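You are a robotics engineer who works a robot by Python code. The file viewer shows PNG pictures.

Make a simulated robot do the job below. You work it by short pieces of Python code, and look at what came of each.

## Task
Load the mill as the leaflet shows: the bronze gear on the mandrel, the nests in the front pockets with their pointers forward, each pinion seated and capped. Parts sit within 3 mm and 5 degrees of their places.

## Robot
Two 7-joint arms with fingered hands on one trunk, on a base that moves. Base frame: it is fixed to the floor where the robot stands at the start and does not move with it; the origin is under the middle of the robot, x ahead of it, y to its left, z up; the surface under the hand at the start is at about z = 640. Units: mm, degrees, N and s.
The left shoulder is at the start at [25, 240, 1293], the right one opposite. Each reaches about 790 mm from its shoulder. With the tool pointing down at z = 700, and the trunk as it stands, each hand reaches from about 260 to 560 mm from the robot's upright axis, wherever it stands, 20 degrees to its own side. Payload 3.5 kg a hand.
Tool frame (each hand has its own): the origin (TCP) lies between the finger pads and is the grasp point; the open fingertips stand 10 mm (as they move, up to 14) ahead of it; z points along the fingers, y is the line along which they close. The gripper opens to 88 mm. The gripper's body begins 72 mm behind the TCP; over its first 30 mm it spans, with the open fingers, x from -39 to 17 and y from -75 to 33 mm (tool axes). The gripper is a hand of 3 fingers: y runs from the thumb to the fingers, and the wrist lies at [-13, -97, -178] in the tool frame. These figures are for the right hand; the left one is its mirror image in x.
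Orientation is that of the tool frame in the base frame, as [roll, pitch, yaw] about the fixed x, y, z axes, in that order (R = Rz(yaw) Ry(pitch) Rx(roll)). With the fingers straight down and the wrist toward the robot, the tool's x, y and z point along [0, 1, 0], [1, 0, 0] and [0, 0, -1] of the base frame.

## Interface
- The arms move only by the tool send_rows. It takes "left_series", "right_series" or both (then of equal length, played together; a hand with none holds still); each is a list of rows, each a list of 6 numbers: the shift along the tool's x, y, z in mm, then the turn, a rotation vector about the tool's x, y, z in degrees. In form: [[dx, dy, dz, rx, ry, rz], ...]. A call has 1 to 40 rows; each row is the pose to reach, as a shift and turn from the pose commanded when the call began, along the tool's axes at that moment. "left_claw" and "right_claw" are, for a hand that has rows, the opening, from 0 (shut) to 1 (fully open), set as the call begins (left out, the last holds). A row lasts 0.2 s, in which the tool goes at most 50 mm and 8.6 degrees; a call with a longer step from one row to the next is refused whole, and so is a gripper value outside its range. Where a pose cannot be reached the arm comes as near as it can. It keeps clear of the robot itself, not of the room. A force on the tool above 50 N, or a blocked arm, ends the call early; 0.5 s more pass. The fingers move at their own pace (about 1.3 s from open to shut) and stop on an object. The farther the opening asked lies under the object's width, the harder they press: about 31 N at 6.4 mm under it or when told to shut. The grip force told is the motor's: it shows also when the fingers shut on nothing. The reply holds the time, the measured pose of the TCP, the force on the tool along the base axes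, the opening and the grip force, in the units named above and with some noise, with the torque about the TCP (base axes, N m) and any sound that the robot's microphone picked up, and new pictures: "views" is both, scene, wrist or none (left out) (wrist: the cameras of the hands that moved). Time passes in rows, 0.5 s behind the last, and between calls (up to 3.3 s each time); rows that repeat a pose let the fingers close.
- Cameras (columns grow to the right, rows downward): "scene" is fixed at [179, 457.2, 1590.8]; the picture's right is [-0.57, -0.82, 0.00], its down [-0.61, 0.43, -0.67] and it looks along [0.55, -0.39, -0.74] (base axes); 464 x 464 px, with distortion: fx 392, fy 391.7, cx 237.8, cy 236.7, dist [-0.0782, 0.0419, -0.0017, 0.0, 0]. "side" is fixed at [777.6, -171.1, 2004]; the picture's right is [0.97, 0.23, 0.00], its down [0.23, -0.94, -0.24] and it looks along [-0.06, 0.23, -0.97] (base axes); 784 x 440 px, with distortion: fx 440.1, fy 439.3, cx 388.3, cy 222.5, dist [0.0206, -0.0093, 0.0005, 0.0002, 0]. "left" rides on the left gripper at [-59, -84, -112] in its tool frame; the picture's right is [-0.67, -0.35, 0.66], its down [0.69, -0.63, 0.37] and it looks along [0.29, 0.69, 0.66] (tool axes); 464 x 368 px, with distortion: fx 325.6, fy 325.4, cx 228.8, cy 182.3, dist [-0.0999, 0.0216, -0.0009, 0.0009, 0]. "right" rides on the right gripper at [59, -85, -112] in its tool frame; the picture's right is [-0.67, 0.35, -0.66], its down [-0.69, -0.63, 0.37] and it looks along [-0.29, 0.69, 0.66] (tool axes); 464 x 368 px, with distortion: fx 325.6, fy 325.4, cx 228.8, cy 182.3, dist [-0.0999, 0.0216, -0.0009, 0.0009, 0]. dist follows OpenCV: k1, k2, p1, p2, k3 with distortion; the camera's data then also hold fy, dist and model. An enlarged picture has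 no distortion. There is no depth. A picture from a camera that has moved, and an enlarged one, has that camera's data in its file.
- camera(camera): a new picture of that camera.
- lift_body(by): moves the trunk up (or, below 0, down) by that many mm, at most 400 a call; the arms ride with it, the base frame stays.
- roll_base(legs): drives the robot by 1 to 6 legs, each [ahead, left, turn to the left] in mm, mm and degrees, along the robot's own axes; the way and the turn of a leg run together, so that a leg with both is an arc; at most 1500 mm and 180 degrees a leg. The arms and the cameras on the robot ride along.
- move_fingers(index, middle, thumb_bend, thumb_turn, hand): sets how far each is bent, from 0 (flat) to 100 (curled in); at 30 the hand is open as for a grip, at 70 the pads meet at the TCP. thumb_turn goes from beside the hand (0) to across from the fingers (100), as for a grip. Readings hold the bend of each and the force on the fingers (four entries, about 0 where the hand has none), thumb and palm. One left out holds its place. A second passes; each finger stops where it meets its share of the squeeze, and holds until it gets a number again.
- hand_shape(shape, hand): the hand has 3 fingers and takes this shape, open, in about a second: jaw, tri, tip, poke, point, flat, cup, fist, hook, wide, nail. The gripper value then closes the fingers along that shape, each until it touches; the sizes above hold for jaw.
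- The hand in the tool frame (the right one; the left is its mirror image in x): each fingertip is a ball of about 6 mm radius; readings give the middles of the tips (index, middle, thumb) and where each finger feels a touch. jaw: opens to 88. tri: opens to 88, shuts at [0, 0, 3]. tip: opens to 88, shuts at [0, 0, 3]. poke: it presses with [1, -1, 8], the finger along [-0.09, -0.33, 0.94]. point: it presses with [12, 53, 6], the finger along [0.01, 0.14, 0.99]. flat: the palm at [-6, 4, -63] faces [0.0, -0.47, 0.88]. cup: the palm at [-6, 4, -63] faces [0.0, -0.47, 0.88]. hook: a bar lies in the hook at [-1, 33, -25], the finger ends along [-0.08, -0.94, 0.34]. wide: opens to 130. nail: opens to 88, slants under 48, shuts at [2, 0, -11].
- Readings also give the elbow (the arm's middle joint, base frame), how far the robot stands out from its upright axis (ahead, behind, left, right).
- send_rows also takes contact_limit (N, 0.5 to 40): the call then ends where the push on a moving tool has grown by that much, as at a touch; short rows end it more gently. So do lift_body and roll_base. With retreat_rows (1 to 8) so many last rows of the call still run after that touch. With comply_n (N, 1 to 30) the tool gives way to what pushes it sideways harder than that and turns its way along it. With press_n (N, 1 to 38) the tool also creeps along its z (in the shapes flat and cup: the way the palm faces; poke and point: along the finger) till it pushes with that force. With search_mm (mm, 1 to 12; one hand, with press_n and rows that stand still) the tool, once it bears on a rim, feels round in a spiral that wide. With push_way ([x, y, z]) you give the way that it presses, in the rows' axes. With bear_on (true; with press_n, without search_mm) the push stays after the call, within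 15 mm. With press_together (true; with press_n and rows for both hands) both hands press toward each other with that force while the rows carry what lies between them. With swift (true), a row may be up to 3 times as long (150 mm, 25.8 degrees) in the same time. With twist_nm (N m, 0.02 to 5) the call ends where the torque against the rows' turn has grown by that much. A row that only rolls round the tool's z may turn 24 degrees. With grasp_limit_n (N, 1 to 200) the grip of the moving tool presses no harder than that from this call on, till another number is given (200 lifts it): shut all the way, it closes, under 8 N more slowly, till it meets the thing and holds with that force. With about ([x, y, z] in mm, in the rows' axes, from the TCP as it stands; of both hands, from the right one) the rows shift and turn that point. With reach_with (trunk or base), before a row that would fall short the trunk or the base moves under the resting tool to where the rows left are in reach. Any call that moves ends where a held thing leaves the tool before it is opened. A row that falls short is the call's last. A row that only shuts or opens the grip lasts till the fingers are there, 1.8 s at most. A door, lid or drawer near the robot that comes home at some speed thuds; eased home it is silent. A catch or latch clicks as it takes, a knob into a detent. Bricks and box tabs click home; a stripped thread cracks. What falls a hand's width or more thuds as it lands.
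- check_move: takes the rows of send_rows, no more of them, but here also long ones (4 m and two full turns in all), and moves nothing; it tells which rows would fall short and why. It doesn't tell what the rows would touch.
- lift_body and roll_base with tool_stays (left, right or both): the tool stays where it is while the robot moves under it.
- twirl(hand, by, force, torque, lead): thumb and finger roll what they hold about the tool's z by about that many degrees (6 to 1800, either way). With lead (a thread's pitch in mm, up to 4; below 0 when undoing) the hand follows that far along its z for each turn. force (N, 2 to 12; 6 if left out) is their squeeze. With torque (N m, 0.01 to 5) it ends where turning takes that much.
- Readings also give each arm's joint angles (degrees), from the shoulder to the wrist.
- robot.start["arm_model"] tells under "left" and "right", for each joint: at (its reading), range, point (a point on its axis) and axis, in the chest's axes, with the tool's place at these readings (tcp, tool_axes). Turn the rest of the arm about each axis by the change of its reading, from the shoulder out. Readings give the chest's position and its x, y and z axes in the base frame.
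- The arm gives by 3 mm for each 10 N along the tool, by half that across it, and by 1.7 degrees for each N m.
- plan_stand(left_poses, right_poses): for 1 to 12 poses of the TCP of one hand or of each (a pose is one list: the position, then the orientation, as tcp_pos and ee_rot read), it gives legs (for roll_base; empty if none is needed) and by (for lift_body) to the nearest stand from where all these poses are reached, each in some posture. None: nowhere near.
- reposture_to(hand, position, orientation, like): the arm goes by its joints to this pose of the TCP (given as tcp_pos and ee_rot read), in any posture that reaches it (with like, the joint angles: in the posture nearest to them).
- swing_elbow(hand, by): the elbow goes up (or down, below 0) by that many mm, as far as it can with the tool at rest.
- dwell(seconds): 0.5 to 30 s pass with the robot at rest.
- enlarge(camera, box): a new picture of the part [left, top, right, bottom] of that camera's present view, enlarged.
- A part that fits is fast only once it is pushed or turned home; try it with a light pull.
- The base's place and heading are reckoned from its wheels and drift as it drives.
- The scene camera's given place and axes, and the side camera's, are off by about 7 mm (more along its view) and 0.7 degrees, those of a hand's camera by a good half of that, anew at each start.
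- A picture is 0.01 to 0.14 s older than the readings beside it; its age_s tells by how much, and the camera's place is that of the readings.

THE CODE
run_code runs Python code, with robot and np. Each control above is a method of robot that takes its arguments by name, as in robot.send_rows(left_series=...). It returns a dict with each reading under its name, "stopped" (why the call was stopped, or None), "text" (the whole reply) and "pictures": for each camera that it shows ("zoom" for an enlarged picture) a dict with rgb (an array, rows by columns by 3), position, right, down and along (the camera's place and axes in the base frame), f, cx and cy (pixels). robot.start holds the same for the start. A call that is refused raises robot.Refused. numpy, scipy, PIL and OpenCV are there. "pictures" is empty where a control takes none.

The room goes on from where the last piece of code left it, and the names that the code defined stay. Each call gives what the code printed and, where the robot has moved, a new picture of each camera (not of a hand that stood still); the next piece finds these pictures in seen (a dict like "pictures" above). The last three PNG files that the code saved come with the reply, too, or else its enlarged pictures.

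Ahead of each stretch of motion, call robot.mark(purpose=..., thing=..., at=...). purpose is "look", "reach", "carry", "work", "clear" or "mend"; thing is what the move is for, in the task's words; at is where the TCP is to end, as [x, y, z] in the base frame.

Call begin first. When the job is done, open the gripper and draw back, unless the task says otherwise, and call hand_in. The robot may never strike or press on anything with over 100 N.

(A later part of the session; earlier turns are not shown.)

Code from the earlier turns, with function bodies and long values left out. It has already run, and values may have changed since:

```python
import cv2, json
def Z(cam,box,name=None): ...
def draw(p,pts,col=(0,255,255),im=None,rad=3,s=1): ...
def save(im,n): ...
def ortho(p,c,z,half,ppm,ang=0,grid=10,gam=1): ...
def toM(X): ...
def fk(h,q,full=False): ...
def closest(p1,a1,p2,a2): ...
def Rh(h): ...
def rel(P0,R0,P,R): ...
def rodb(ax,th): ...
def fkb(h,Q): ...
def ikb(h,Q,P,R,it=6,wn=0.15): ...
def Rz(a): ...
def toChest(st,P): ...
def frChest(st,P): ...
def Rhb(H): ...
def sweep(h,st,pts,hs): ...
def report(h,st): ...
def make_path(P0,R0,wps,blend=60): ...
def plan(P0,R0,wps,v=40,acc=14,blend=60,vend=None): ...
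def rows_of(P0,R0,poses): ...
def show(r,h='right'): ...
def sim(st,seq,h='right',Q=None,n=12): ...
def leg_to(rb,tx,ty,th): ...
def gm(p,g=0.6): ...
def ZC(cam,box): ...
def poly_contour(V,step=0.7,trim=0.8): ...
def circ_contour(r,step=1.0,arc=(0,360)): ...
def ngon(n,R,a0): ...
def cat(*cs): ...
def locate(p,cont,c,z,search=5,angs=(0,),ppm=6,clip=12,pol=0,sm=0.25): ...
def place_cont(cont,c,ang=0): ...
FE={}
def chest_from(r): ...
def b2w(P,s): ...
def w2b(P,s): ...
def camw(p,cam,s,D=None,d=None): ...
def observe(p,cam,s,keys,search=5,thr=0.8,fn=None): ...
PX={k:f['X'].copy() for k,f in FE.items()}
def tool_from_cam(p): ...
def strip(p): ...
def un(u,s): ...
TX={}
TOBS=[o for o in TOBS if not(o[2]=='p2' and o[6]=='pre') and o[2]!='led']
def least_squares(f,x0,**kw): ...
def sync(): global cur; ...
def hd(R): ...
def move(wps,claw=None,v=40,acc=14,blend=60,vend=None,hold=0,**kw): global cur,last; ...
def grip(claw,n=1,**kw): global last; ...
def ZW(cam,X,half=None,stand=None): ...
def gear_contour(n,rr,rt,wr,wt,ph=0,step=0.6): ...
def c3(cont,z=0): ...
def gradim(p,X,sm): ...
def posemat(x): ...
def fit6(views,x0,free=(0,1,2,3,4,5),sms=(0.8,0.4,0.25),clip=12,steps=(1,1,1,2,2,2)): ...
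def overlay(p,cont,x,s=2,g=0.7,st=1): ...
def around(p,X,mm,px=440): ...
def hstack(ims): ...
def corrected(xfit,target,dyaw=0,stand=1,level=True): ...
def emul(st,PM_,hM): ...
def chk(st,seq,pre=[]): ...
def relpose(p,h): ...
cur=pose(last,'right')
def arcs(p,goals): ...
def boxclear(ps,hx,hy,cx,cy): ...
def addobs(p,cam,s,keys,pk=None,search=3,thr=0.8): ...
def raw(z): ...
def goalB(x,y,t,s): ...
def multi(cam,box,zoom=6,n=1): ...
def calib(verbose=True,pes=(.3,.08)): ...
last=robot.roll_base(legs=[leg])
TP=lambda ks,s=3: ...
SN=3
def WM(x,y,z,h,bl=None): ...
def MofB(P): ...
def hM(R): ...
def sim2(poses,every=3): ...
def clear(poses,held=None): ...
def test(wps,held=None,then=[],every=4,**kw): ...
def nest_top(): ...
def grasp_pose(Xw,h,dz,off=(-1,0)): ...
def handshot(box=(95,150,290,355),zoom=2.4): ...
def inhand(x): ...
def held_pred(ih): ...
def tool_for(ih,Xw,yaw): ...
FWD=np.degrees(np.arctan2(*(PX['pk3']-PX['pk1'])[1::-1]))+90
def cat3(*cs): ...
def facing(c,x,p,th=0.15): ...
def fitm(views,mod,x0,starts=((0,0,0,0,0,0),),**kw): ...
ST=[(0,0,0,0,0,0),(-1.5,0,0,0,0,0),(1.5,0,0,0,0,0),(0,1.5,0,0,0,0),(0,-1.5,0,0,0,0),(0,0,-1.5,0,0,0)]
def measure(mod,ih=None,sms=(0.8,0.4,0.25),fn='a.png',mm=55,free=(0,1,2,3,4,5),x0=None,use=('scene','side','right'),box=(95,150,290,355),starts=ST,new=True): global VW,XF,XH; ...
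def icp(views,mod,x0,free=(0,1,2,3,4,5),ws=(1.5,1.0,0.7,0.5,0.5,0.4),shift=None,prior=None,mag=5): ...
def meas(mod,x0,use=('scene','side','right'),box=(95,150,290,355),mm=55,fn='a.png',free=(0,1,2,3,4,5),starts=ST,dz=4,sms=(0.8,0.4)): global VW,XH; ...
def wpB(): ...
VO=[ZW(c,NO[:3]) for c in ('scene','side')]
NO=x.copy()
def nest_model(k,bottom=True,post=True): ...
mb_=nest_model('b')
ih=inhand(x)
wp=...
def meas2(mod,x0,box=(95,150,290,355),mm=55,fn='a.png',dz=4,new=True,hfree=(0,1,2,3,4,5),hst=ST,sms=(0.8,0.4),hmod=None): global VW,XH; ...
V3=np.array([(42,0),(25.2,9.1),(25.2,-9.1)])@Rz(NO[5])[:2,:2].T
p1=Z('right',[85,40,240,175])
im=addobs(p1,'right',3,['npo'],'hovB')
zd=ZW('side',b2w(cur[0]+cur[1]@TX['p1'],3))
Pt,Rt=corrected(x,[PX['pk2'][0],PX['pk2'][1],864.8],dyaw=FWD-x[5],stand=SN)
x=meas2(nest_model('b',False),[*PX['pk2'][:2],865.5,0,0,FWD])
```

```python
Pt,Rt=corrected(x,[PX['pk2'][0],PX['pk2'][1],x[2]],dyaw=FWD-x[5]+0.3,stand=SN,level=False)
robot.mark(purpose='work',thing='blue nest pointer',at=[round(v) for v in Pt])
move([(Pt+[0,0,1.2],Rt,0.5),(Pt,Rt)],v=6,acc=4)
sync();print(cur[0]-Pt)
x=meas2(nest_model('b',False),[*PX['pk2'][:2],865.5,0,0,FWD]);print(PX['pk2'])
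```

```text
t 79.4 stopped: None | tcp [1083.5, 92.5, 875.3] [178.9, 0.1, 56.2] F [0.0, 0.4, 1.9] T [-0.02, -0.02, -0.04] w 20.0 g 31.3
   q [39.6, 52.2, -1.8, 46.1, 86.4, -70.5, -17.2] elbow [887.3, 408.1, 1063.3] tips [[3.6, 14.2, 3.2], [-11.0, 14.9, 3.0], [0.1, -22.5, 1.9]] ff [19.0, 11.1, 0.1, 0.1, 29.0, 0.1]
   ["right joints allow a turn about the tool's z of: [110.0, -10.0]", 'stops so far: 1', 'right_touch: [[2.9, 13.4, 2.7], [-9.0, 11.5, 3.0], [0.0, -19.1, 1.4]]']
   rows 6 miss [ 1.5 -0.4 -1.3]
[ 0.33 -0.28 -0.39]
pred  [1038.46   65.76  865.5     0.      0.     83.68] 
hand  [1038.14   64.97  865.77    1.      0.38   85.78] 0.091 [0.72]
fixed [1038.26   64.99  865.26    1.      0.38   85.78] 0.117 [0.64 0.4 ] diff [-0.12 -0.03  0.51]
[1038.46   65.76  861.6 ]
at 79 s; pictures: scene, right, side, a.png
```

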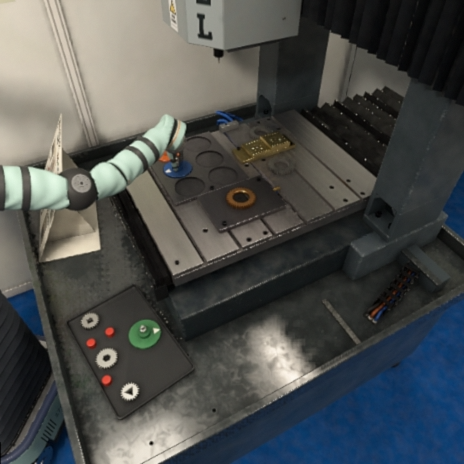

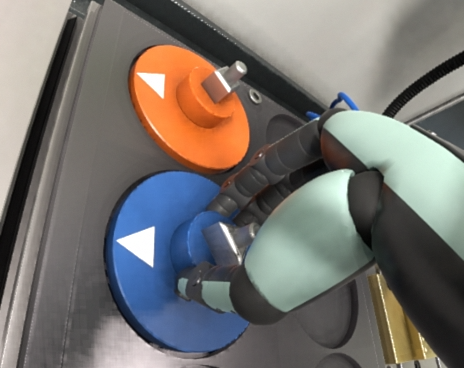

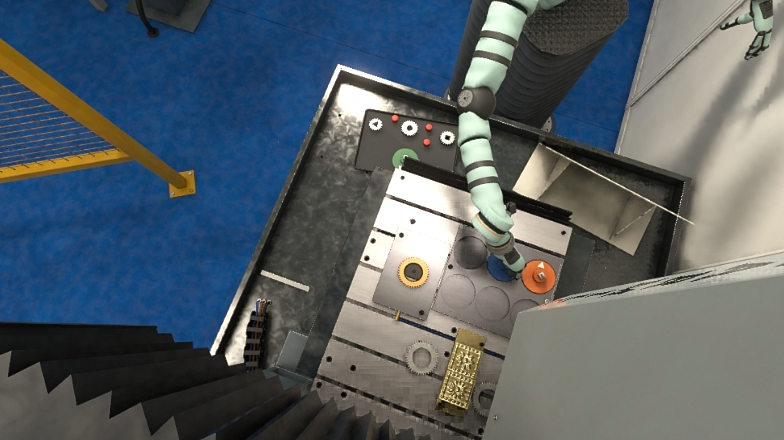

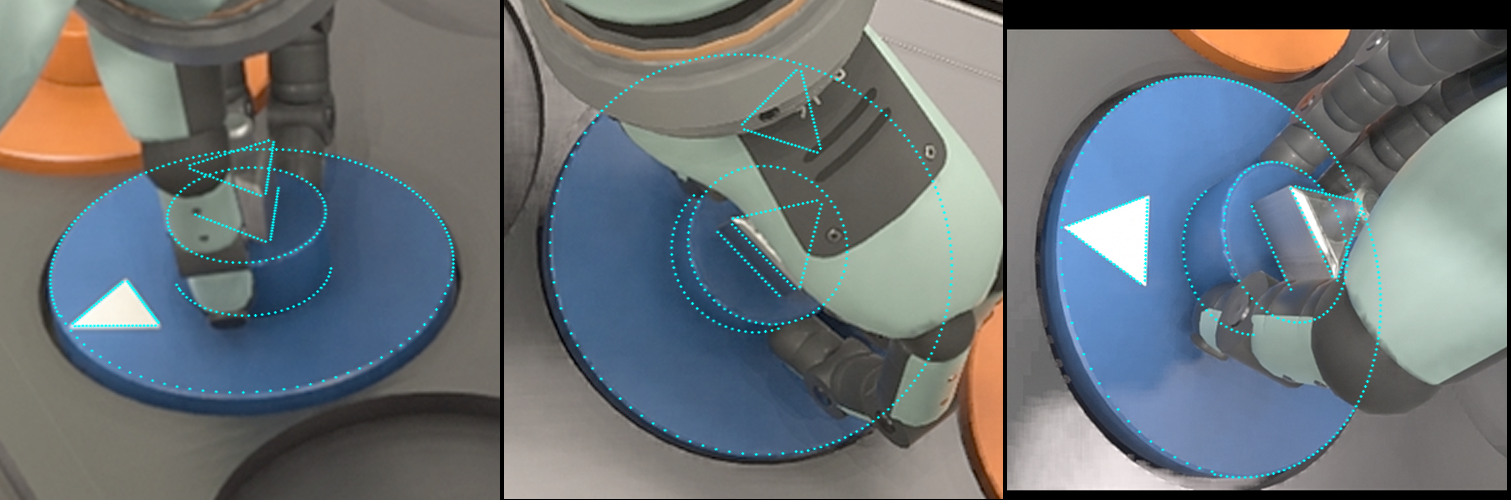

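```python
robot.mark(purpose='clear',thing='blue nest',at=[round(v) for v in cur[0]+[0,0,58]])
grip(0.66);sync()
x=meas2(nest_model('b',False),[*PX['pk2'][:2],865.5,0,0,FWD]);print(PX['pk2'])
g_=toM(PX['dg']);print(g_)
def wpG(h=20): return [(cur[0]+[0,0,58],Rh(hd(cur[1])),40),WM(820,280,940,-25,120),WM(635,450,935,-5,80),WM(g_[0]-10,g_[1]+14,790,h-4,40),WM(g_[0],g_[1],712,h)]
test(wpG(),then=[WM(g_[0],g_[1],666,20)],every=4,v=40,acc=12,vend=7)
```

```text
t 81.5 stopped: None | tcp [1082.1, 93.4, 874.6] [179.0, 0.1, 56.7] F [-0.1, -1.0, -0.7] T [-0.02, 0.02, -0.03] w 56.7 g 0.1
   q [39.8, 52.2, -1.7, 45.7, 86.7, -70.7, -17.9] elbow [889.4, 409.5, 1065.2] tips [[4.5, 34.5, 2.3], [-10.5, 35.0, 4.2], [0.3, -36.3, 2.2]] ff [0.0, 0.0, 0.1, 0.0, 0.1, 0.0]
   ["right joints allow a turn about the tool's z of: [110.0, -10.0]", 'stops so far: 1', 'right_mean force: [-0.14, -0.04, 0.54]']
pred  [1038.46   65.76  865.5     0.      0.     83.68] 
hand  [1039.     64.78  865.8     1.56    0.46   86.78] 0.102 [0.75]
fixed [1038.39   65.2   864.89    1.56    0.46   86.78] 0.13 [0.6  0.42] diff [ 0.61 -0.42  0.91]
[1038.46   65.76  861.6 ]
[664.96 449.37 653.07]
rows 23 clear {'table': 19, 'plate': 4, 'bellow': 20, 'saddle': 23}
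0 [1029.  180.  882.] -29 err 0.0 [ 40.  52.  -2.  46.  86. -72. -17.] elb [ 814.  478. 1066.] wr [ 936.  218. 1059.]
4 [950. 218. 936.] -28 err 0.0 [ 21.  62.   9.  71.  97. -83.  -5.] elb [ 716.  497. 1067.] wr [ 858.  252. 1114.]
8 [815. 294. 939.] -23 err 0.0 [-13.  61.  36.  90. 111. -88. -13.] elb [ 604.  577. 1062.] wr [ 720.  320. 1116.]
12 [696. 394. 937.] -12 err 0.0 [ -34.   48.   56.   99.  128. -104.  -27.] elb [ 547.  678. 1056.] wr [ 598.  401. 1114.]
16 [649. 459. 833.] 10 err 0.0 [ -32.   37.   52.   90.  130. -121.  -52.] elb [ 567.  717. 1009.] wr [ 555.  429. 1011.]
20 [663. 452. 726.] 19 err 0.0 [ -17.   32.   49.   71.  115. -123.  -72.] elb [624. 684. 962.] wr [576. 407. 904.]
22 [665. 449. 712.] 20 err 0.0 [ -15.   32.   49.   67.  112. -122.  -76.] elb [633. 678. 957.] wr [578. 404. 890.]
every row is in reach
at 82 s; pictures: scene, right, side, a.png
```

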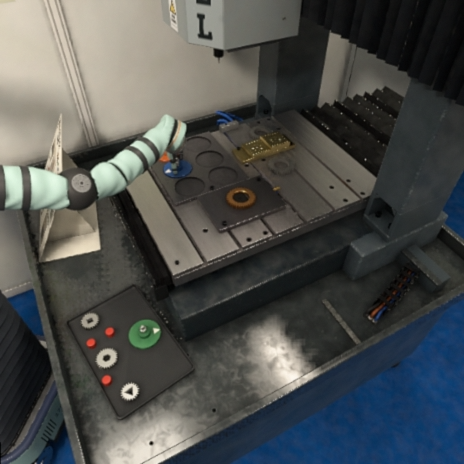

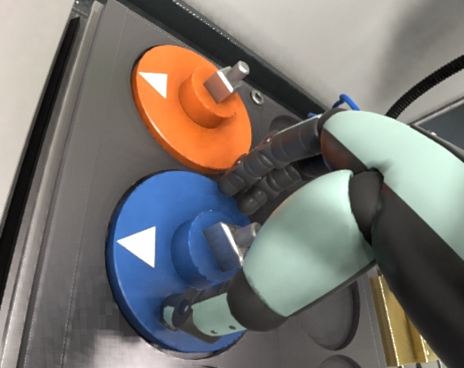

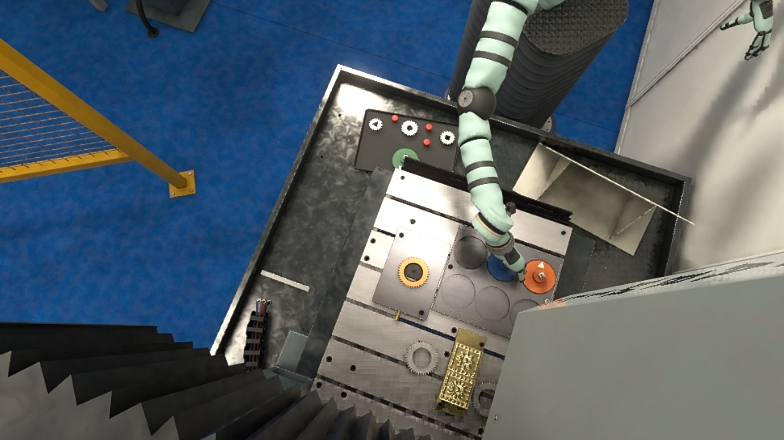

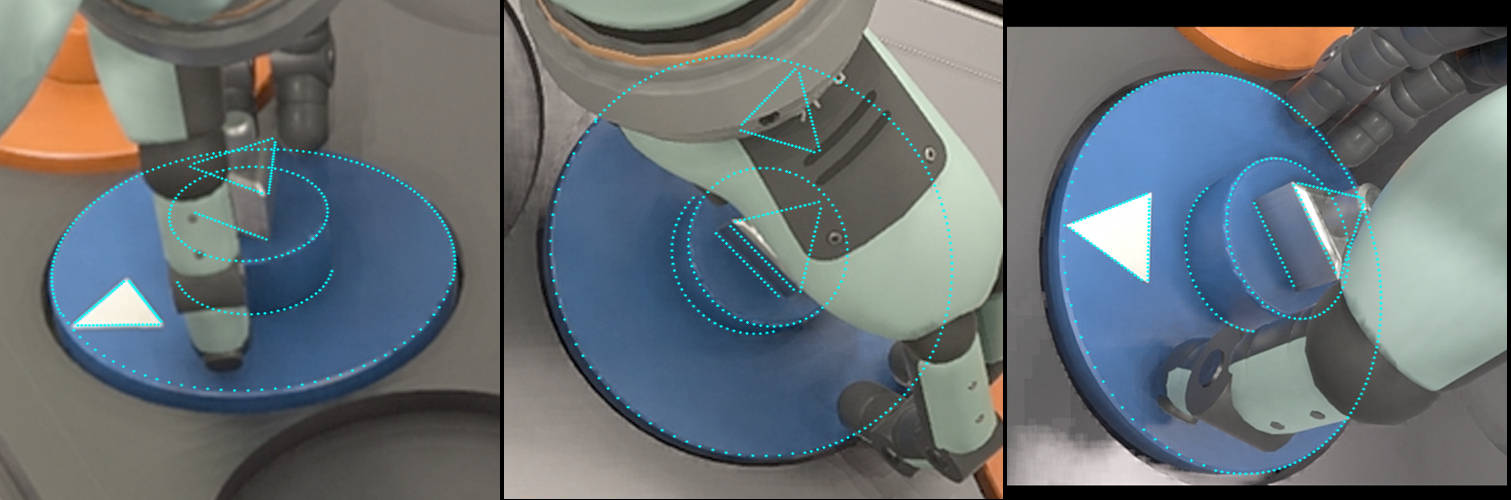

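```python
m2=nest_model('b',False);V=list(VW.values())
print('hand level',icp(V[2:],m2,[*XH[:3],0,0,XH[5]],free=(0,1,2,5))[::2]);print('fixed level',icp(V[:2],m2,[*x[:3],0,0,x[5]],free=(0,1,2,5))[::2])
wp=[(cur[0]+[0,0,58],Rh(hd(cur[1])),40),WM(820,280,940,-25,120),WM(625,460,940,-5,80),WM(g_[0]-14,g_[1]+20,790,12,40),WM(g_[0],g_[1],712,17)]
test(wp,then=[WM(g_[0],g_[1],666,17)],every=50,v=40,acc=12,vend=7)
robot.mark(purpose='reach',thing='green nest',at=[round(v) for v in WM(g_[0],g_[1],666,17)[0]])
move(wp,v=40,acc=12,vend=7);sync();print(MofB(cur[0]),MofB(last['right_elbow']))
NB=meas(m2,[*x[:3],0,0,86],use=('scene','side'),fn='b.png',free=(0,1,2,5))
mg=nest_model('g')
xg_=meas(mg,[*PX['dg'],0,0,252],use=('right',),box=(55,185,245,350),free=(0,1,2,5))
xg_=icp([VW['right']],mg,[*xg_[:2],653.6,0,0,xg_[5]],free=(0,1,5))[0];print(xg_)
```

```text
hand level (array([1039.02,   64.74,  865.94,    0.  ,    0.  ,   86.07]), 0.101)
fixed level (array([1038.62,   65.16,  864.7 ,    0.  ,    0.  ,   85.01]), 0.126)
rows 23 clear {'table': 19, 'plate': 4, 'bellow': 21, 'saddle': 26}
0 [1029.  180.  883.] -29 err 0.0 [ 40.  52.  -2.  46.  86. -72. -17.] elb [ 814.  478. 1066.] wr [ 936.  218. 1059.]
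22 [665. 449. 712.] 17 err 0.0 [ -15.   31.   51.   68.  110. -122.  -74.] elb [635. 683. 954.] wr [576. 409. 890.]
every row is in reach
t 86.5 stopped: None | tcp [738.5, 389.2, 711.1] [180.0, 0.1, 102.8] F [-0.1, 1.4, -0.3] T [-0.02, 0.0, 0.0] w 56.7 g 0.0
   q [-20.3, 35.5, 41.1, 68.1, 115.7, -111.1, -77.7] elbow [701.0, 626.3, 975.4] tips [[4.5, 34.5, 2.3], [-10.5, 35.0, 4.2], [0.3, -36.3, 2.2]] ff [0.0, 0.0, 0.1, 0.1, 0.0, 0.0]
   ["right joints allow a turn about the tool's z of: [150.0, -360.0]", 'stops so far: 1']
   rows 23 miss [-0.5  2.5 -0.5]
[664.14 450.41 712.34] [610.24 685.72 975.76]
pred [1038.39   65.2   864.89    0.      0.     86.  ] 
fit  [1038.92   65.39  864.9     0.      0.     86.02] handshift [0. 0. 0.] 0.125 [0.73 0.9 ]
pred [710.76 372.72 653.07   0.     0.   252.  ] 
fit  [709.73 371.62 655.17   0.     0.   252.73] handshift [0. 0. 0.] 0.077 [0.75]
[710.54 371.64 653.6    0.     0.   252.54]
at 86 s; pictures: scene, right, side, b.png, a.png
```

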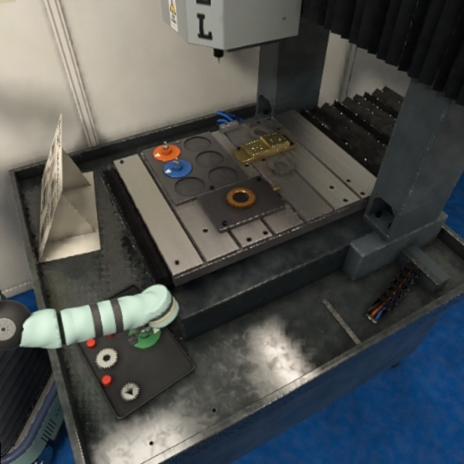

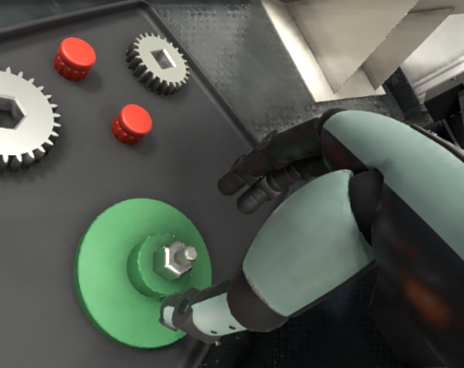

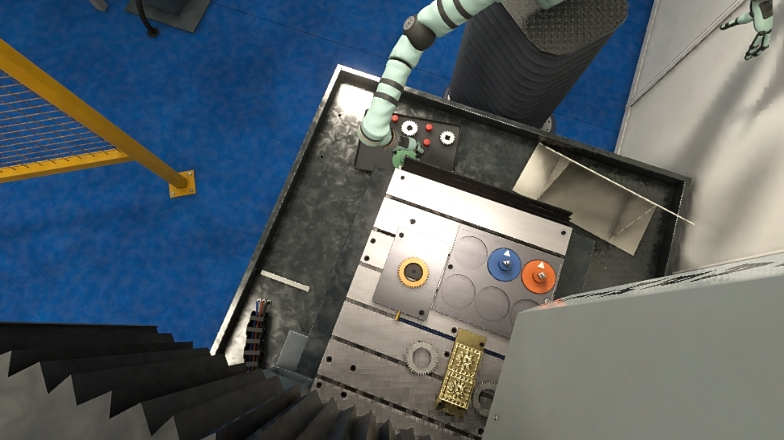

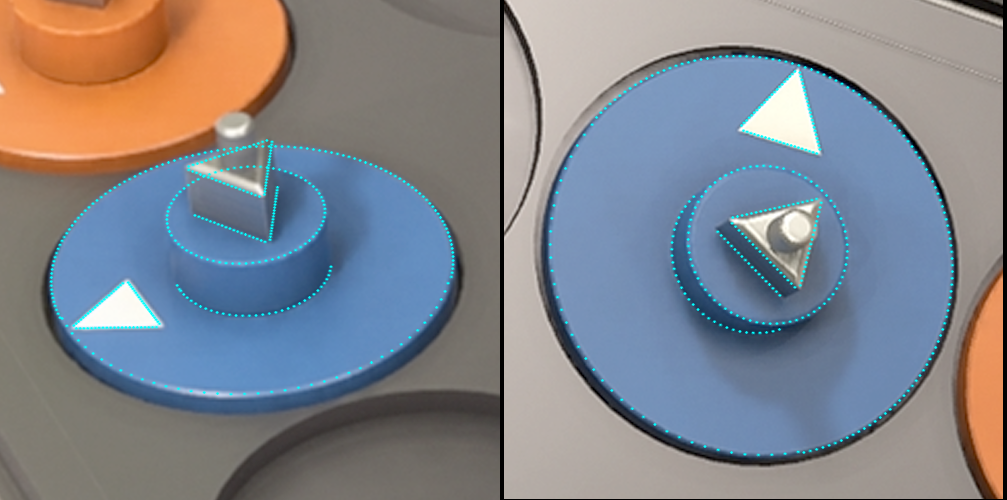

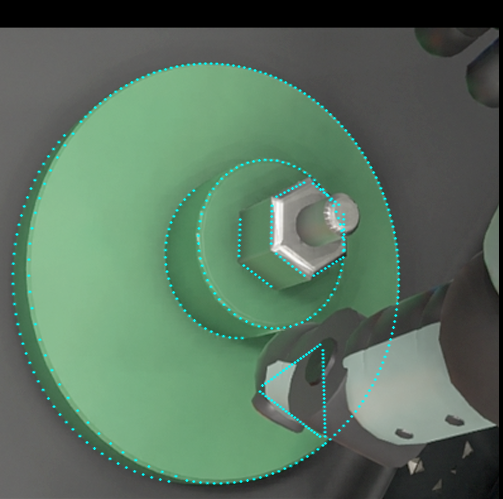

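```python
PG=multi('right',[0,20,200,180],zoom=4);PGq=camw(PG,'right',3);save(cv2.resize(gm(PG,0.8),None,fx=1.5,fy=1.5,interpolation=cv2.INTER_CUBIC),'b.png')
PGtool=cur
Pg,Rg=grasp_pose(xg_[:3],17,12.2,off=(-1,-0.5))
move([(Pg+[0,0,22],Rg,14),(Pg,Rg)],v=16,acc=10,vend=3)
grip(0.0)
sync();print(cur[0]-Pg)
x=meas(mg,xg_,use=('right',));ih=inhand(x);print(ih[0])
Pt,Rt=tool_for(ih,PX['pk1']+[0,0,8+13],FWD);print(MofB(Pt),hM(Rt))
wp=[(cur[0]+[0,0,45],cur[1],25),WM(650,472,790,8,50),WM(630,470,925,-25,50),WM(790,280,935,-90,120),(Pt+[0,0,26],Rt,25),(Pt,Rt)]
test(wp,held=(43,23),then=[(Pt-[0,0,20],Rt)],v=40,acc=11,vend=5,every=4)
print(clear(plan(cur[0],cur[1],wp,v=10)[:40],(43,12)))
```

```text
t 88.1 stopped: None | tcp [738.1, 387.2, 664.0] [180.0, 0.1, 102.8] F [-0.1, -1.2, 0.6] T [-0.01, 0.0, 0.0] w 56.7 g 0.2
   q [-13.9, 34.8, 40.6, 54.8, 109.0, -107.0, -88.4] elbow [722.3, 603.1, 962.2] tips [[4.5, 34.5, 2.3], [-10.5, 35.0, 4.2], [0.3, -36.3, 2.2]] ff [0.1, 0.0, 0.0, 0.0, 0.1, 0.0]
   ["right joints allow a turn about the tool's z of: [150.0, -360.0]", 'stops so far: 1']
   rows 7 miss [-1.   0.5 -1.4]
t 90.0 stopped: None | tcp [738.1, 387.1, 663.9] [-179.9, 0.1, 102.8] F [0.2, -0.5, -0.1] T [-0.02, 0.09, 0.01] w 22.2 g 30.9
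   q [-13.9, 34.8, 40.5, 54.9, 108.9, -107.0, -88.4] elbow [722.3, 603.1, 962.2] tips [[-1.2, 17.8, 3.2], [-10.6, 16.9, 2.8], [1.4, -21.0, 1.7]] ff [21.3, 11.6, 0.0, 0.0, 29.7, 0.0]
   ["right joints allow a turn about the tool's z of: [150.0, -360.0]", 'stops so far: 1', 'right_mean force: [-0.09, -0.17, 0.12]', 'right_touch: [[-0.4, 16.3, 2.8], [-9.2, 14.3, 2.0], [2.7, -17.4, 1.4]]']
[-1.02 -0.11 -0.82]
pred [710.54 371.64 653.6    0.     0.   252.54] 
fit  [708.86 371.66 655.48  -0.39  -0.02 243.13] handshift [0. 0. 0.] 0.056 [0.69]
[-0.81 -1.13  9.5 ]
[932.3  179.36 892.16] -142.7466261023567
rows 30 clear {'table': 0, 'plate': -6, 'bellow': 22, 'saddle': 28}
0 [664. 449. 671.] 17 err 0.0 [ -15.   35.   41.   57.  109. -108.  -87.] elb [631. 666. 963.] wr [575. 409. 849.]
4 [650. 469. 791.] 7 err 0.0 [ -32.   34.   48.   88.  123. -111.  -60.] elb [ 571.  731. 1001.] wr [555. 446. 969.]
8 [635. 467. 909.] -22 err 0.0 [ -44.   32.   63.  107.  124. -101.  -29.] elb [ 540.  776. 1041.] wr [ 540.  492. 1087.]
12 [694. 394. 929.] -51 err 0.0 [-33.  36.  59. 115.  97. -92.   8.] elb [ 562.  726. 1014.] wr [ 623.  461. 1107.]
16 [766. 311. 933.] -80 err 0.0 [-15.  44.  44. 112.  70. -99.  51.] elb [612. 637. 995.] wr [ 736.  405. 1110.]
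20 [841. 244. 929.] -109 err 0.0 [  10.   44.   27.   98.   51. -118.   87.] elb [714. 557. 986.] wr [ 860.  341. 1106.]
24 [908. 197. 921.] -134 err 0.0 [  34.   39.   19.   72.   33. -125.  109.] elb [ 829.  513. 1010.] wr [ 966.  277. 1098.]
28 [932. 179. 895.] -143 err 0.0 [  44.   38.   15.   54.   25. -118.  117.] elb [ 868.  500. 1034.] wr [1002.  249. 1072.]
29 [932. 179. 892.] -143 err 0.0 [  43.   38.   15.   54.   25. -118.  116.] elb [ 868.  501. 1033.] wr [1001.  249. 1070.]
every row is in reach
{'table': 52, 'bellow': 22, 'saddle': 29}
at 90 s; pictures: scene, right, side, b.png, a.png
```

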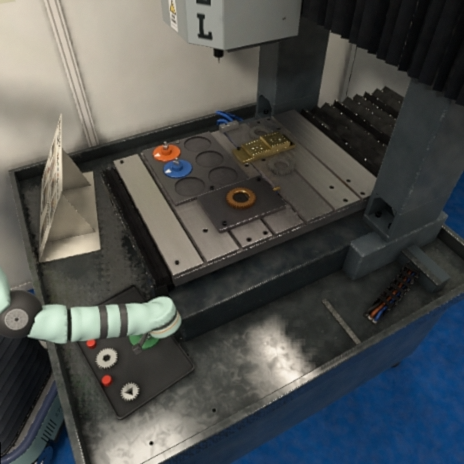

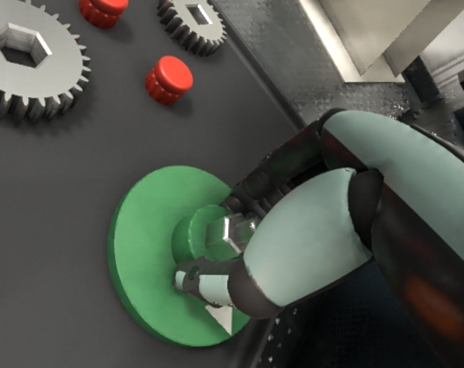

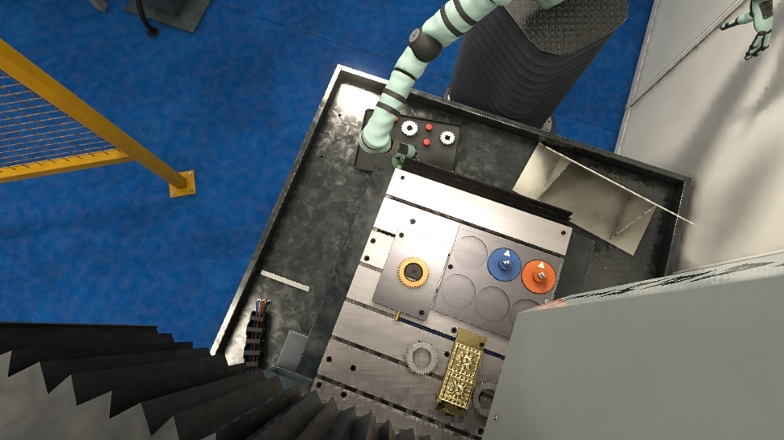

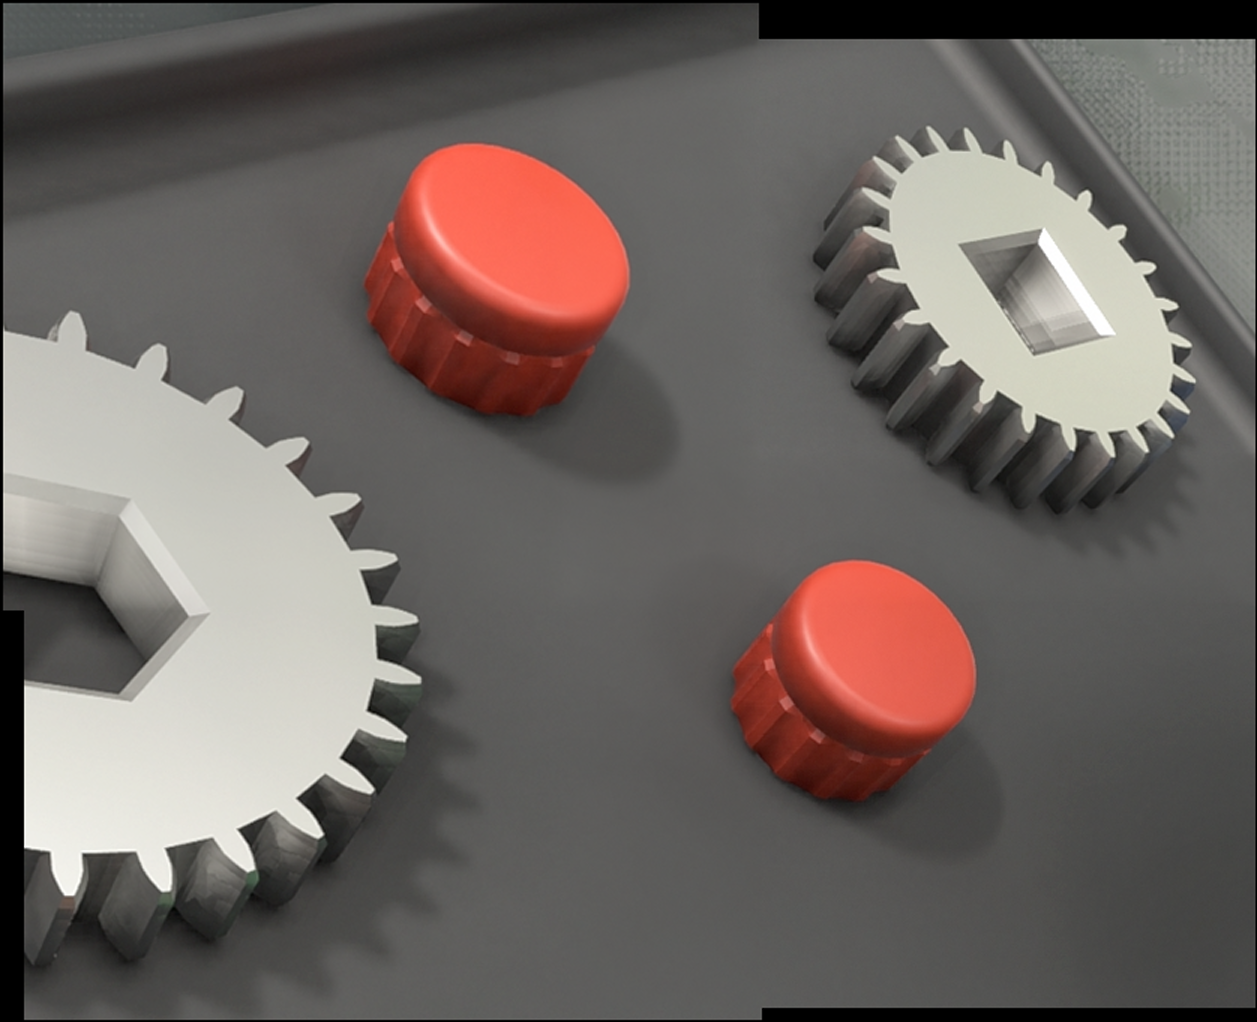

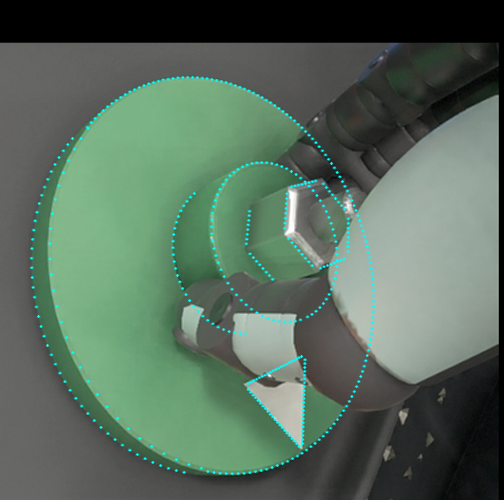

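```python
robot.mark(purpose='carry',thing='green nest',at=[round(v) for v in Pt-[0,0,18]])
move(wp,v=40,acc=11,vend=5)
sync();x=meas2(mg,held_pred(ih),hst=ST+[(0,0,0,0,0,5),(0,0,0,0,0,-5)]);print(PX['pk1'],FWD)
```

```text
t 96.5 stopped: None | tcp [991.6, 100.5, 891.2] [179.6, -0.6, -56.4] F [0.1, -0.3, -2.7] T [0.01, -0.05, -0.03] w 20.8 g 30.8
   q [41.3, 46.3, -1.1, 56.2, 44.0, -120.3, 127.2] elbow [912.7, 414.6, 1045.6] tips [[0.9, 14.8, 2.5], [-11.4, 18.9, 3.7], [-4.3, -19.0, 1.9]] ff [17.0, 14.6, 0.1, 0.1, 29.9, 0.0]
   ["right joints allow a turn about the tool's z of: [20.0, -140.0]", 'stops so far: 1', 'right_touch: [[-1.4, 12.9, 1.5], [-9.6, 16.0, 3.0], [-5.8, -17.8, 2.2]]']
   rows 30 miss [ 4.9  2.  -0.6]
pred  [953.28  77.45 881.49  -0.28   0.21  83.83] 
hand  [949.32  84.74 879.87  -1.    -2.64  80.05] 0.09 [0.68]
fixed [947.59  86.   879.33  -1.    -2.64  80.05] 0.119 [0.66 0.43] diff [ 1.73 -1.26  0.54]
[947.03  75.88 861.66] 83.67502062712546
at 97 s; pictures: scene, right, side, a.png
```

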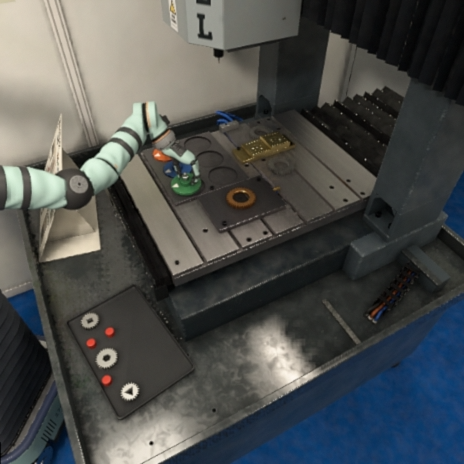

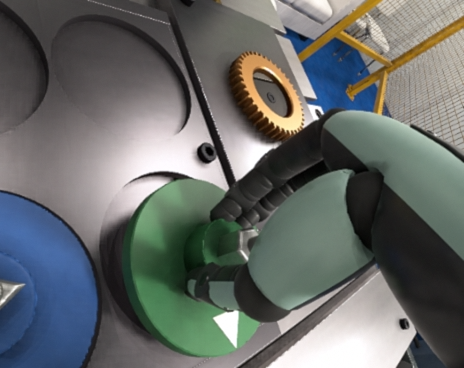

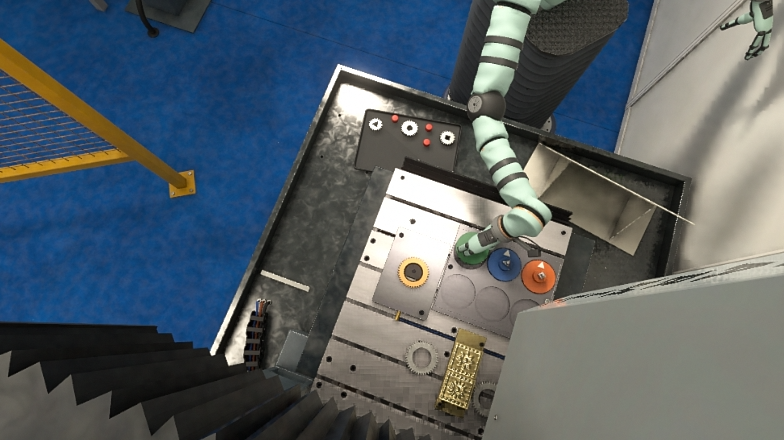

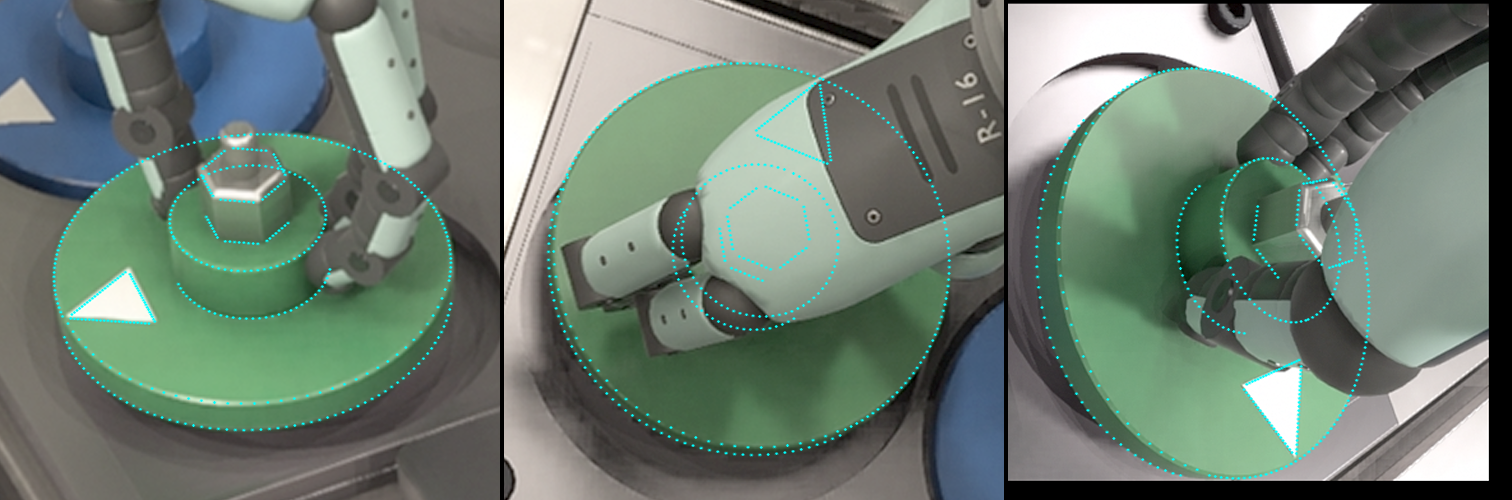

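```python
Pt,Rt=corrected(x,[PX['pk1'][0],PX['pk1'][1],873.5],dyaw=FWD-x[5],stand=SN)
move([(Pt,Rt)],v=8,acc=4,vend=2,grasp_limit_n=15)
sync();print(cur[0]-Pt)
x=meas2(mg,[*PX['pk1'][:2],874.5,0,0,FWD],hst=ST+[(0,0,0,0,0,5),(0,0,0,0,0,-5),(0,3,0,0,0,0),(0,-3,0,0,0,0)]);print(PX['pk1'],FWD)
```

```text
t 98.4 stopped: None | tcp [991.1, 89.5, 886.9] [177.8, 1.6, -52.9] F [0.3, 0.4, -2.2] T [-0.02, -0.03, -0.01] w 22.1 g 14.7
   q [44.0, 47.0, -5.3, 50.8, 41.5, -114.5, 121.3] elbow [922.0, 406.2, 1058.2] tips [[6.2, 14.1, 3.3], [-10.2, 20.1, 3.5], [-1.7, -19.4, 1.9]] ff [6.2, 9.6, 0.1, 0.0, 12.5, 0.0]
   ["right joints allow a turn about the tool's z of: [20.0, -120.0]", 'stops so far: 1', 'right_touch: [[3.1, 11.6, 2.4], [-10.7, 17.3, 4.2], [-3.4, -15.7, 2.5]]']
   rows 7 miss [-2.8 -1.   2.5]
[-1.01  0.18  2.77]
pred  [947.03  75.88 874.5    0.     0.    83.68] 
hand  [947.81  73.66 876.26   1.04  -0.2   80.79] 0.055 [0.64]
fixed [946.36  73.73 874.97   1.04  -0.2   80.79] 0.139 [0.65 0.48] diff [ 1.45 -0.07  1.29]
[947.03  75.88 861.66] 83.67502062712546
at 98 s; pictures: scene, right, side, a.png
```

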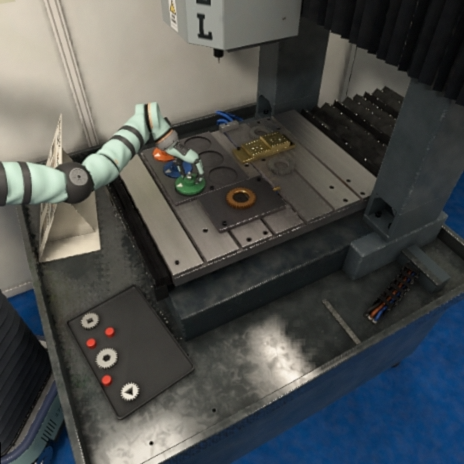

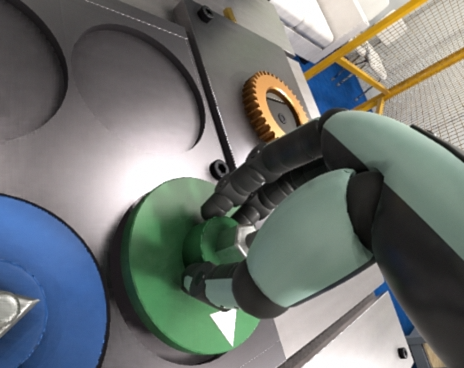

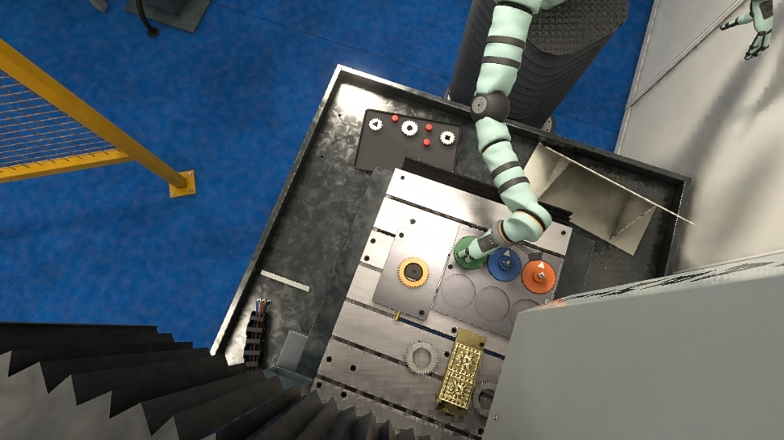

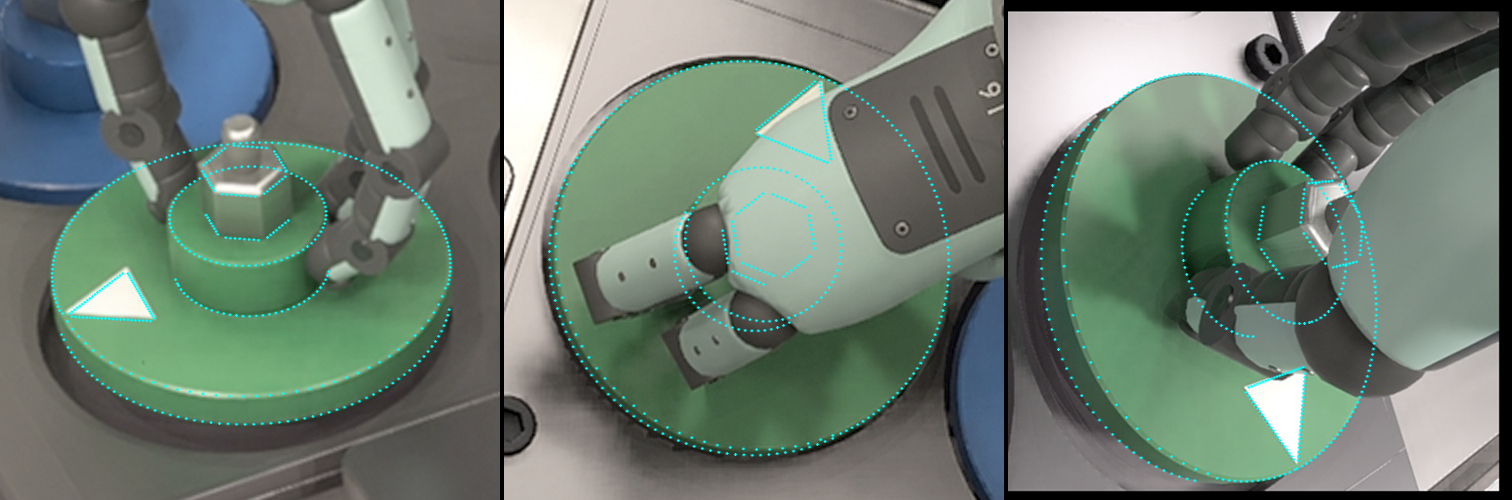

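```python
Pt,Rt=corrected(x,[PX['pk1'][0],PX['pk1'][1],864.8],dyaw=FWD-x[5],stand=SN)
move([(Pt+[0,0,8],Rt,2.5),(Pt-[0,0,2.5],Rt)],v=3,acc=3,contact_limit=5,hold=1)
sync();print(cur[0]-Pt)
m2=nest_model('g',False)
x=meas2(m2,[*PX['pk1'][:2],865.5,0,0,FWD],hst=ST+[(0,0,0,0,0,4),(0,0,0,0,0,-4)]);print(PX['pk1'])
print('fixed level',icp(list(VW.values())[:2],m2,[*x[:3],0,0,x[5]],free=(0,1,2,5))[::2])
```

```text
t 101.2 stopped: stopped in row 11 (right hand): the force on the tool changed by as much as was asked; the commanded pose now lies on the row's line, as far along as the tool got | tcp [992.5, 92.7, 876.0] [177.0, 1.0, -49.8] F [-0.4, -0.7, -0.4] T [0.01, -0.02, 0.03] w 22.9 g 15.1
   q [40.9, 47.1, -5.8, 54.3, 40.9, -111.9, 119.6] elbow [913.0, 411.3, 1048.4] tips [[5.2, 14.4, 2.9], [-11.8, 18.5, 4.4], [0.1, -19.6, 1.2]] ff [7.2, 10.2, 0.1, 0.1, 12.9, 0.1]
   ["right joints allow a turn about the tool's z of: [20.0, -120.0]", 'stops so far: 1', "stopped in row 11 (right hand): the force on the tool changed by as much as was asked; the commanded pose now lies on the row's line, as far along as the tool got", 'right_touch: [[2.8, 12.6, 3.3], [-10.1, 15.7, 3.2], [-1.4, -15.2, 2.3]]']
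   rows 11 miss [-1.3 -0.7  1.4]
[-2.27 -1.   -1.64]
pred  [947.03  75.88 865.5    0.     0.    83.68] 
hand  [947.59  74.91 865.62  -0.36   0.09  81.07] 0.099 [0.61]
fixed [946.79  76.69 864.77  -0.36   0.09  81.07] 0.114 [0.62 0.41] diff [ 0.8  -1.78  0.85]
[947.03  75.88 861.66]
fixed level (array([946.64,  76.85, 864.94,   0.  ,   0.  ,  78.48]), 0.111)
at 101 s; pictures: scene, right, side, a.png
```

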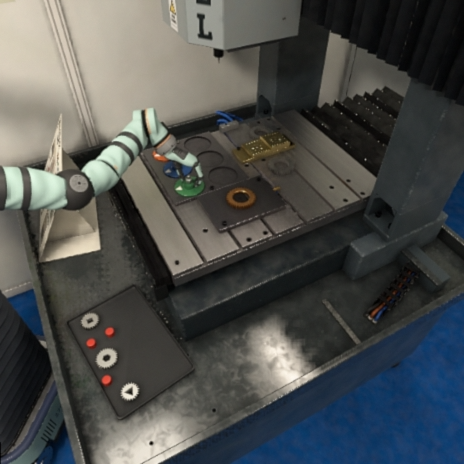

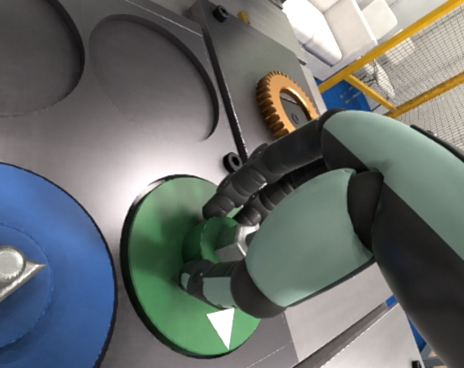

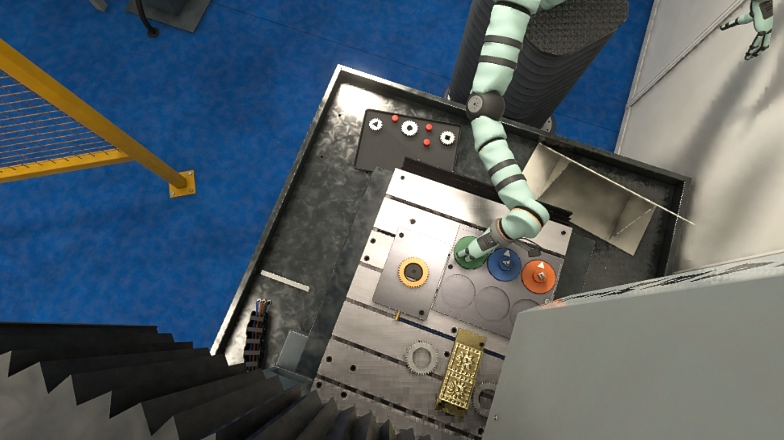

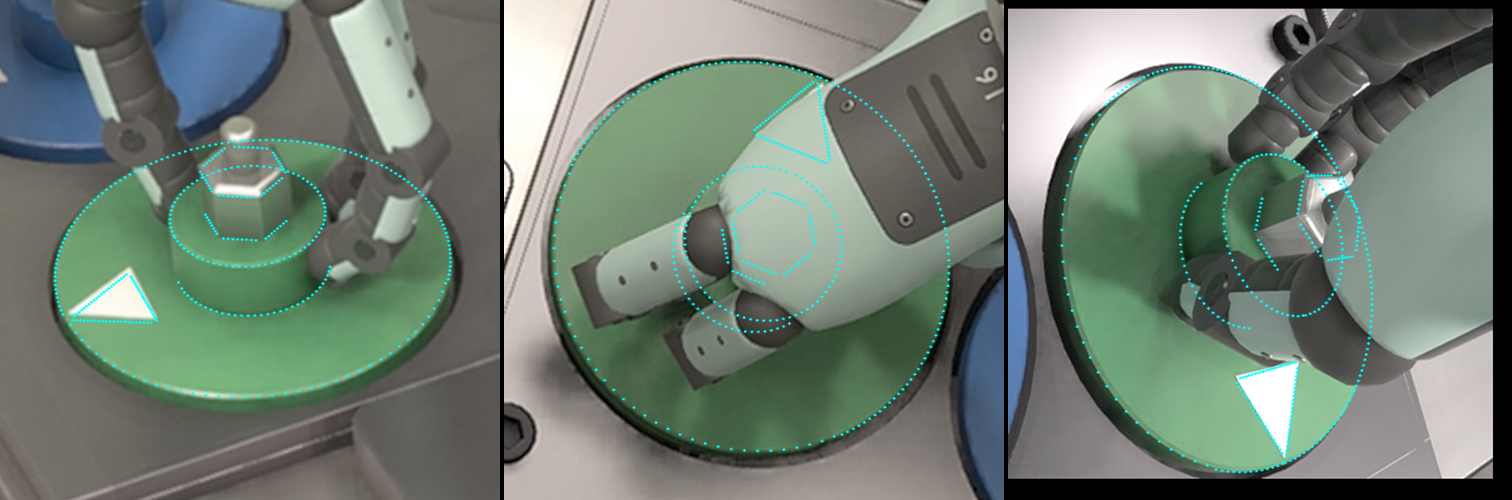

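```python
PT=poly_contour([(42.0,0),(25.2,9.1),(25.2,-9.1)],0.4)
def ptr_angle(p,c,z=864.9,a0=FWD):
    d=np.array([np.cos(np.radians(a0)),np.sin(np.radians(a0))])
    Vt=np.array([(42.0,0),(25.2,9.1),(25.2,-9.1)]);m=Vt.mean(0)
    X,an,s=locate(p,poly_contour(Vt-m,0.4),np.array(c[:2])+d*m[0],z,search=5,angs=a0+np.arange(-10,10.1,2),pol=-1)
    return round(np.degrees(np.arctan2(X[1]-c[1],X[0]-c[0])),1),round(an,1),round(np.hypot(*(X[:2]-c[:2])),2),round(s,2)
V=list(VW.values())
print('scene',ptr_angle(V[0],[946.7,76.8]),'hand',ptr_angle(V[2],XH,XH[2]))
print('blue check',ptr_angle(ZW('scene',NB[:3]),NB),ptr_angle(ZW('side',NB[:3]),NB))
save(hstack([ortho(V[0],[946.7,76.8],864.9,48,7,ang=FWD-90,grid=10),ortho(V[2],XH,XH[2],48,7,ang=FWD-90,grid=10)]),'a.png')
```

```text
scene (np.float64(78.2), 79.4, np.float64(30.28), 1.87) hand (np.float64(80.9), 79.2, np.float64(30.46), 2.24)
blue check (np.float64(85.7), 86.4, np.float64(30.41), 1.77) (np.float64(86.1), 86.4, np.float64(30.47), 2.18)
at 101 s; pictures: a.png
```

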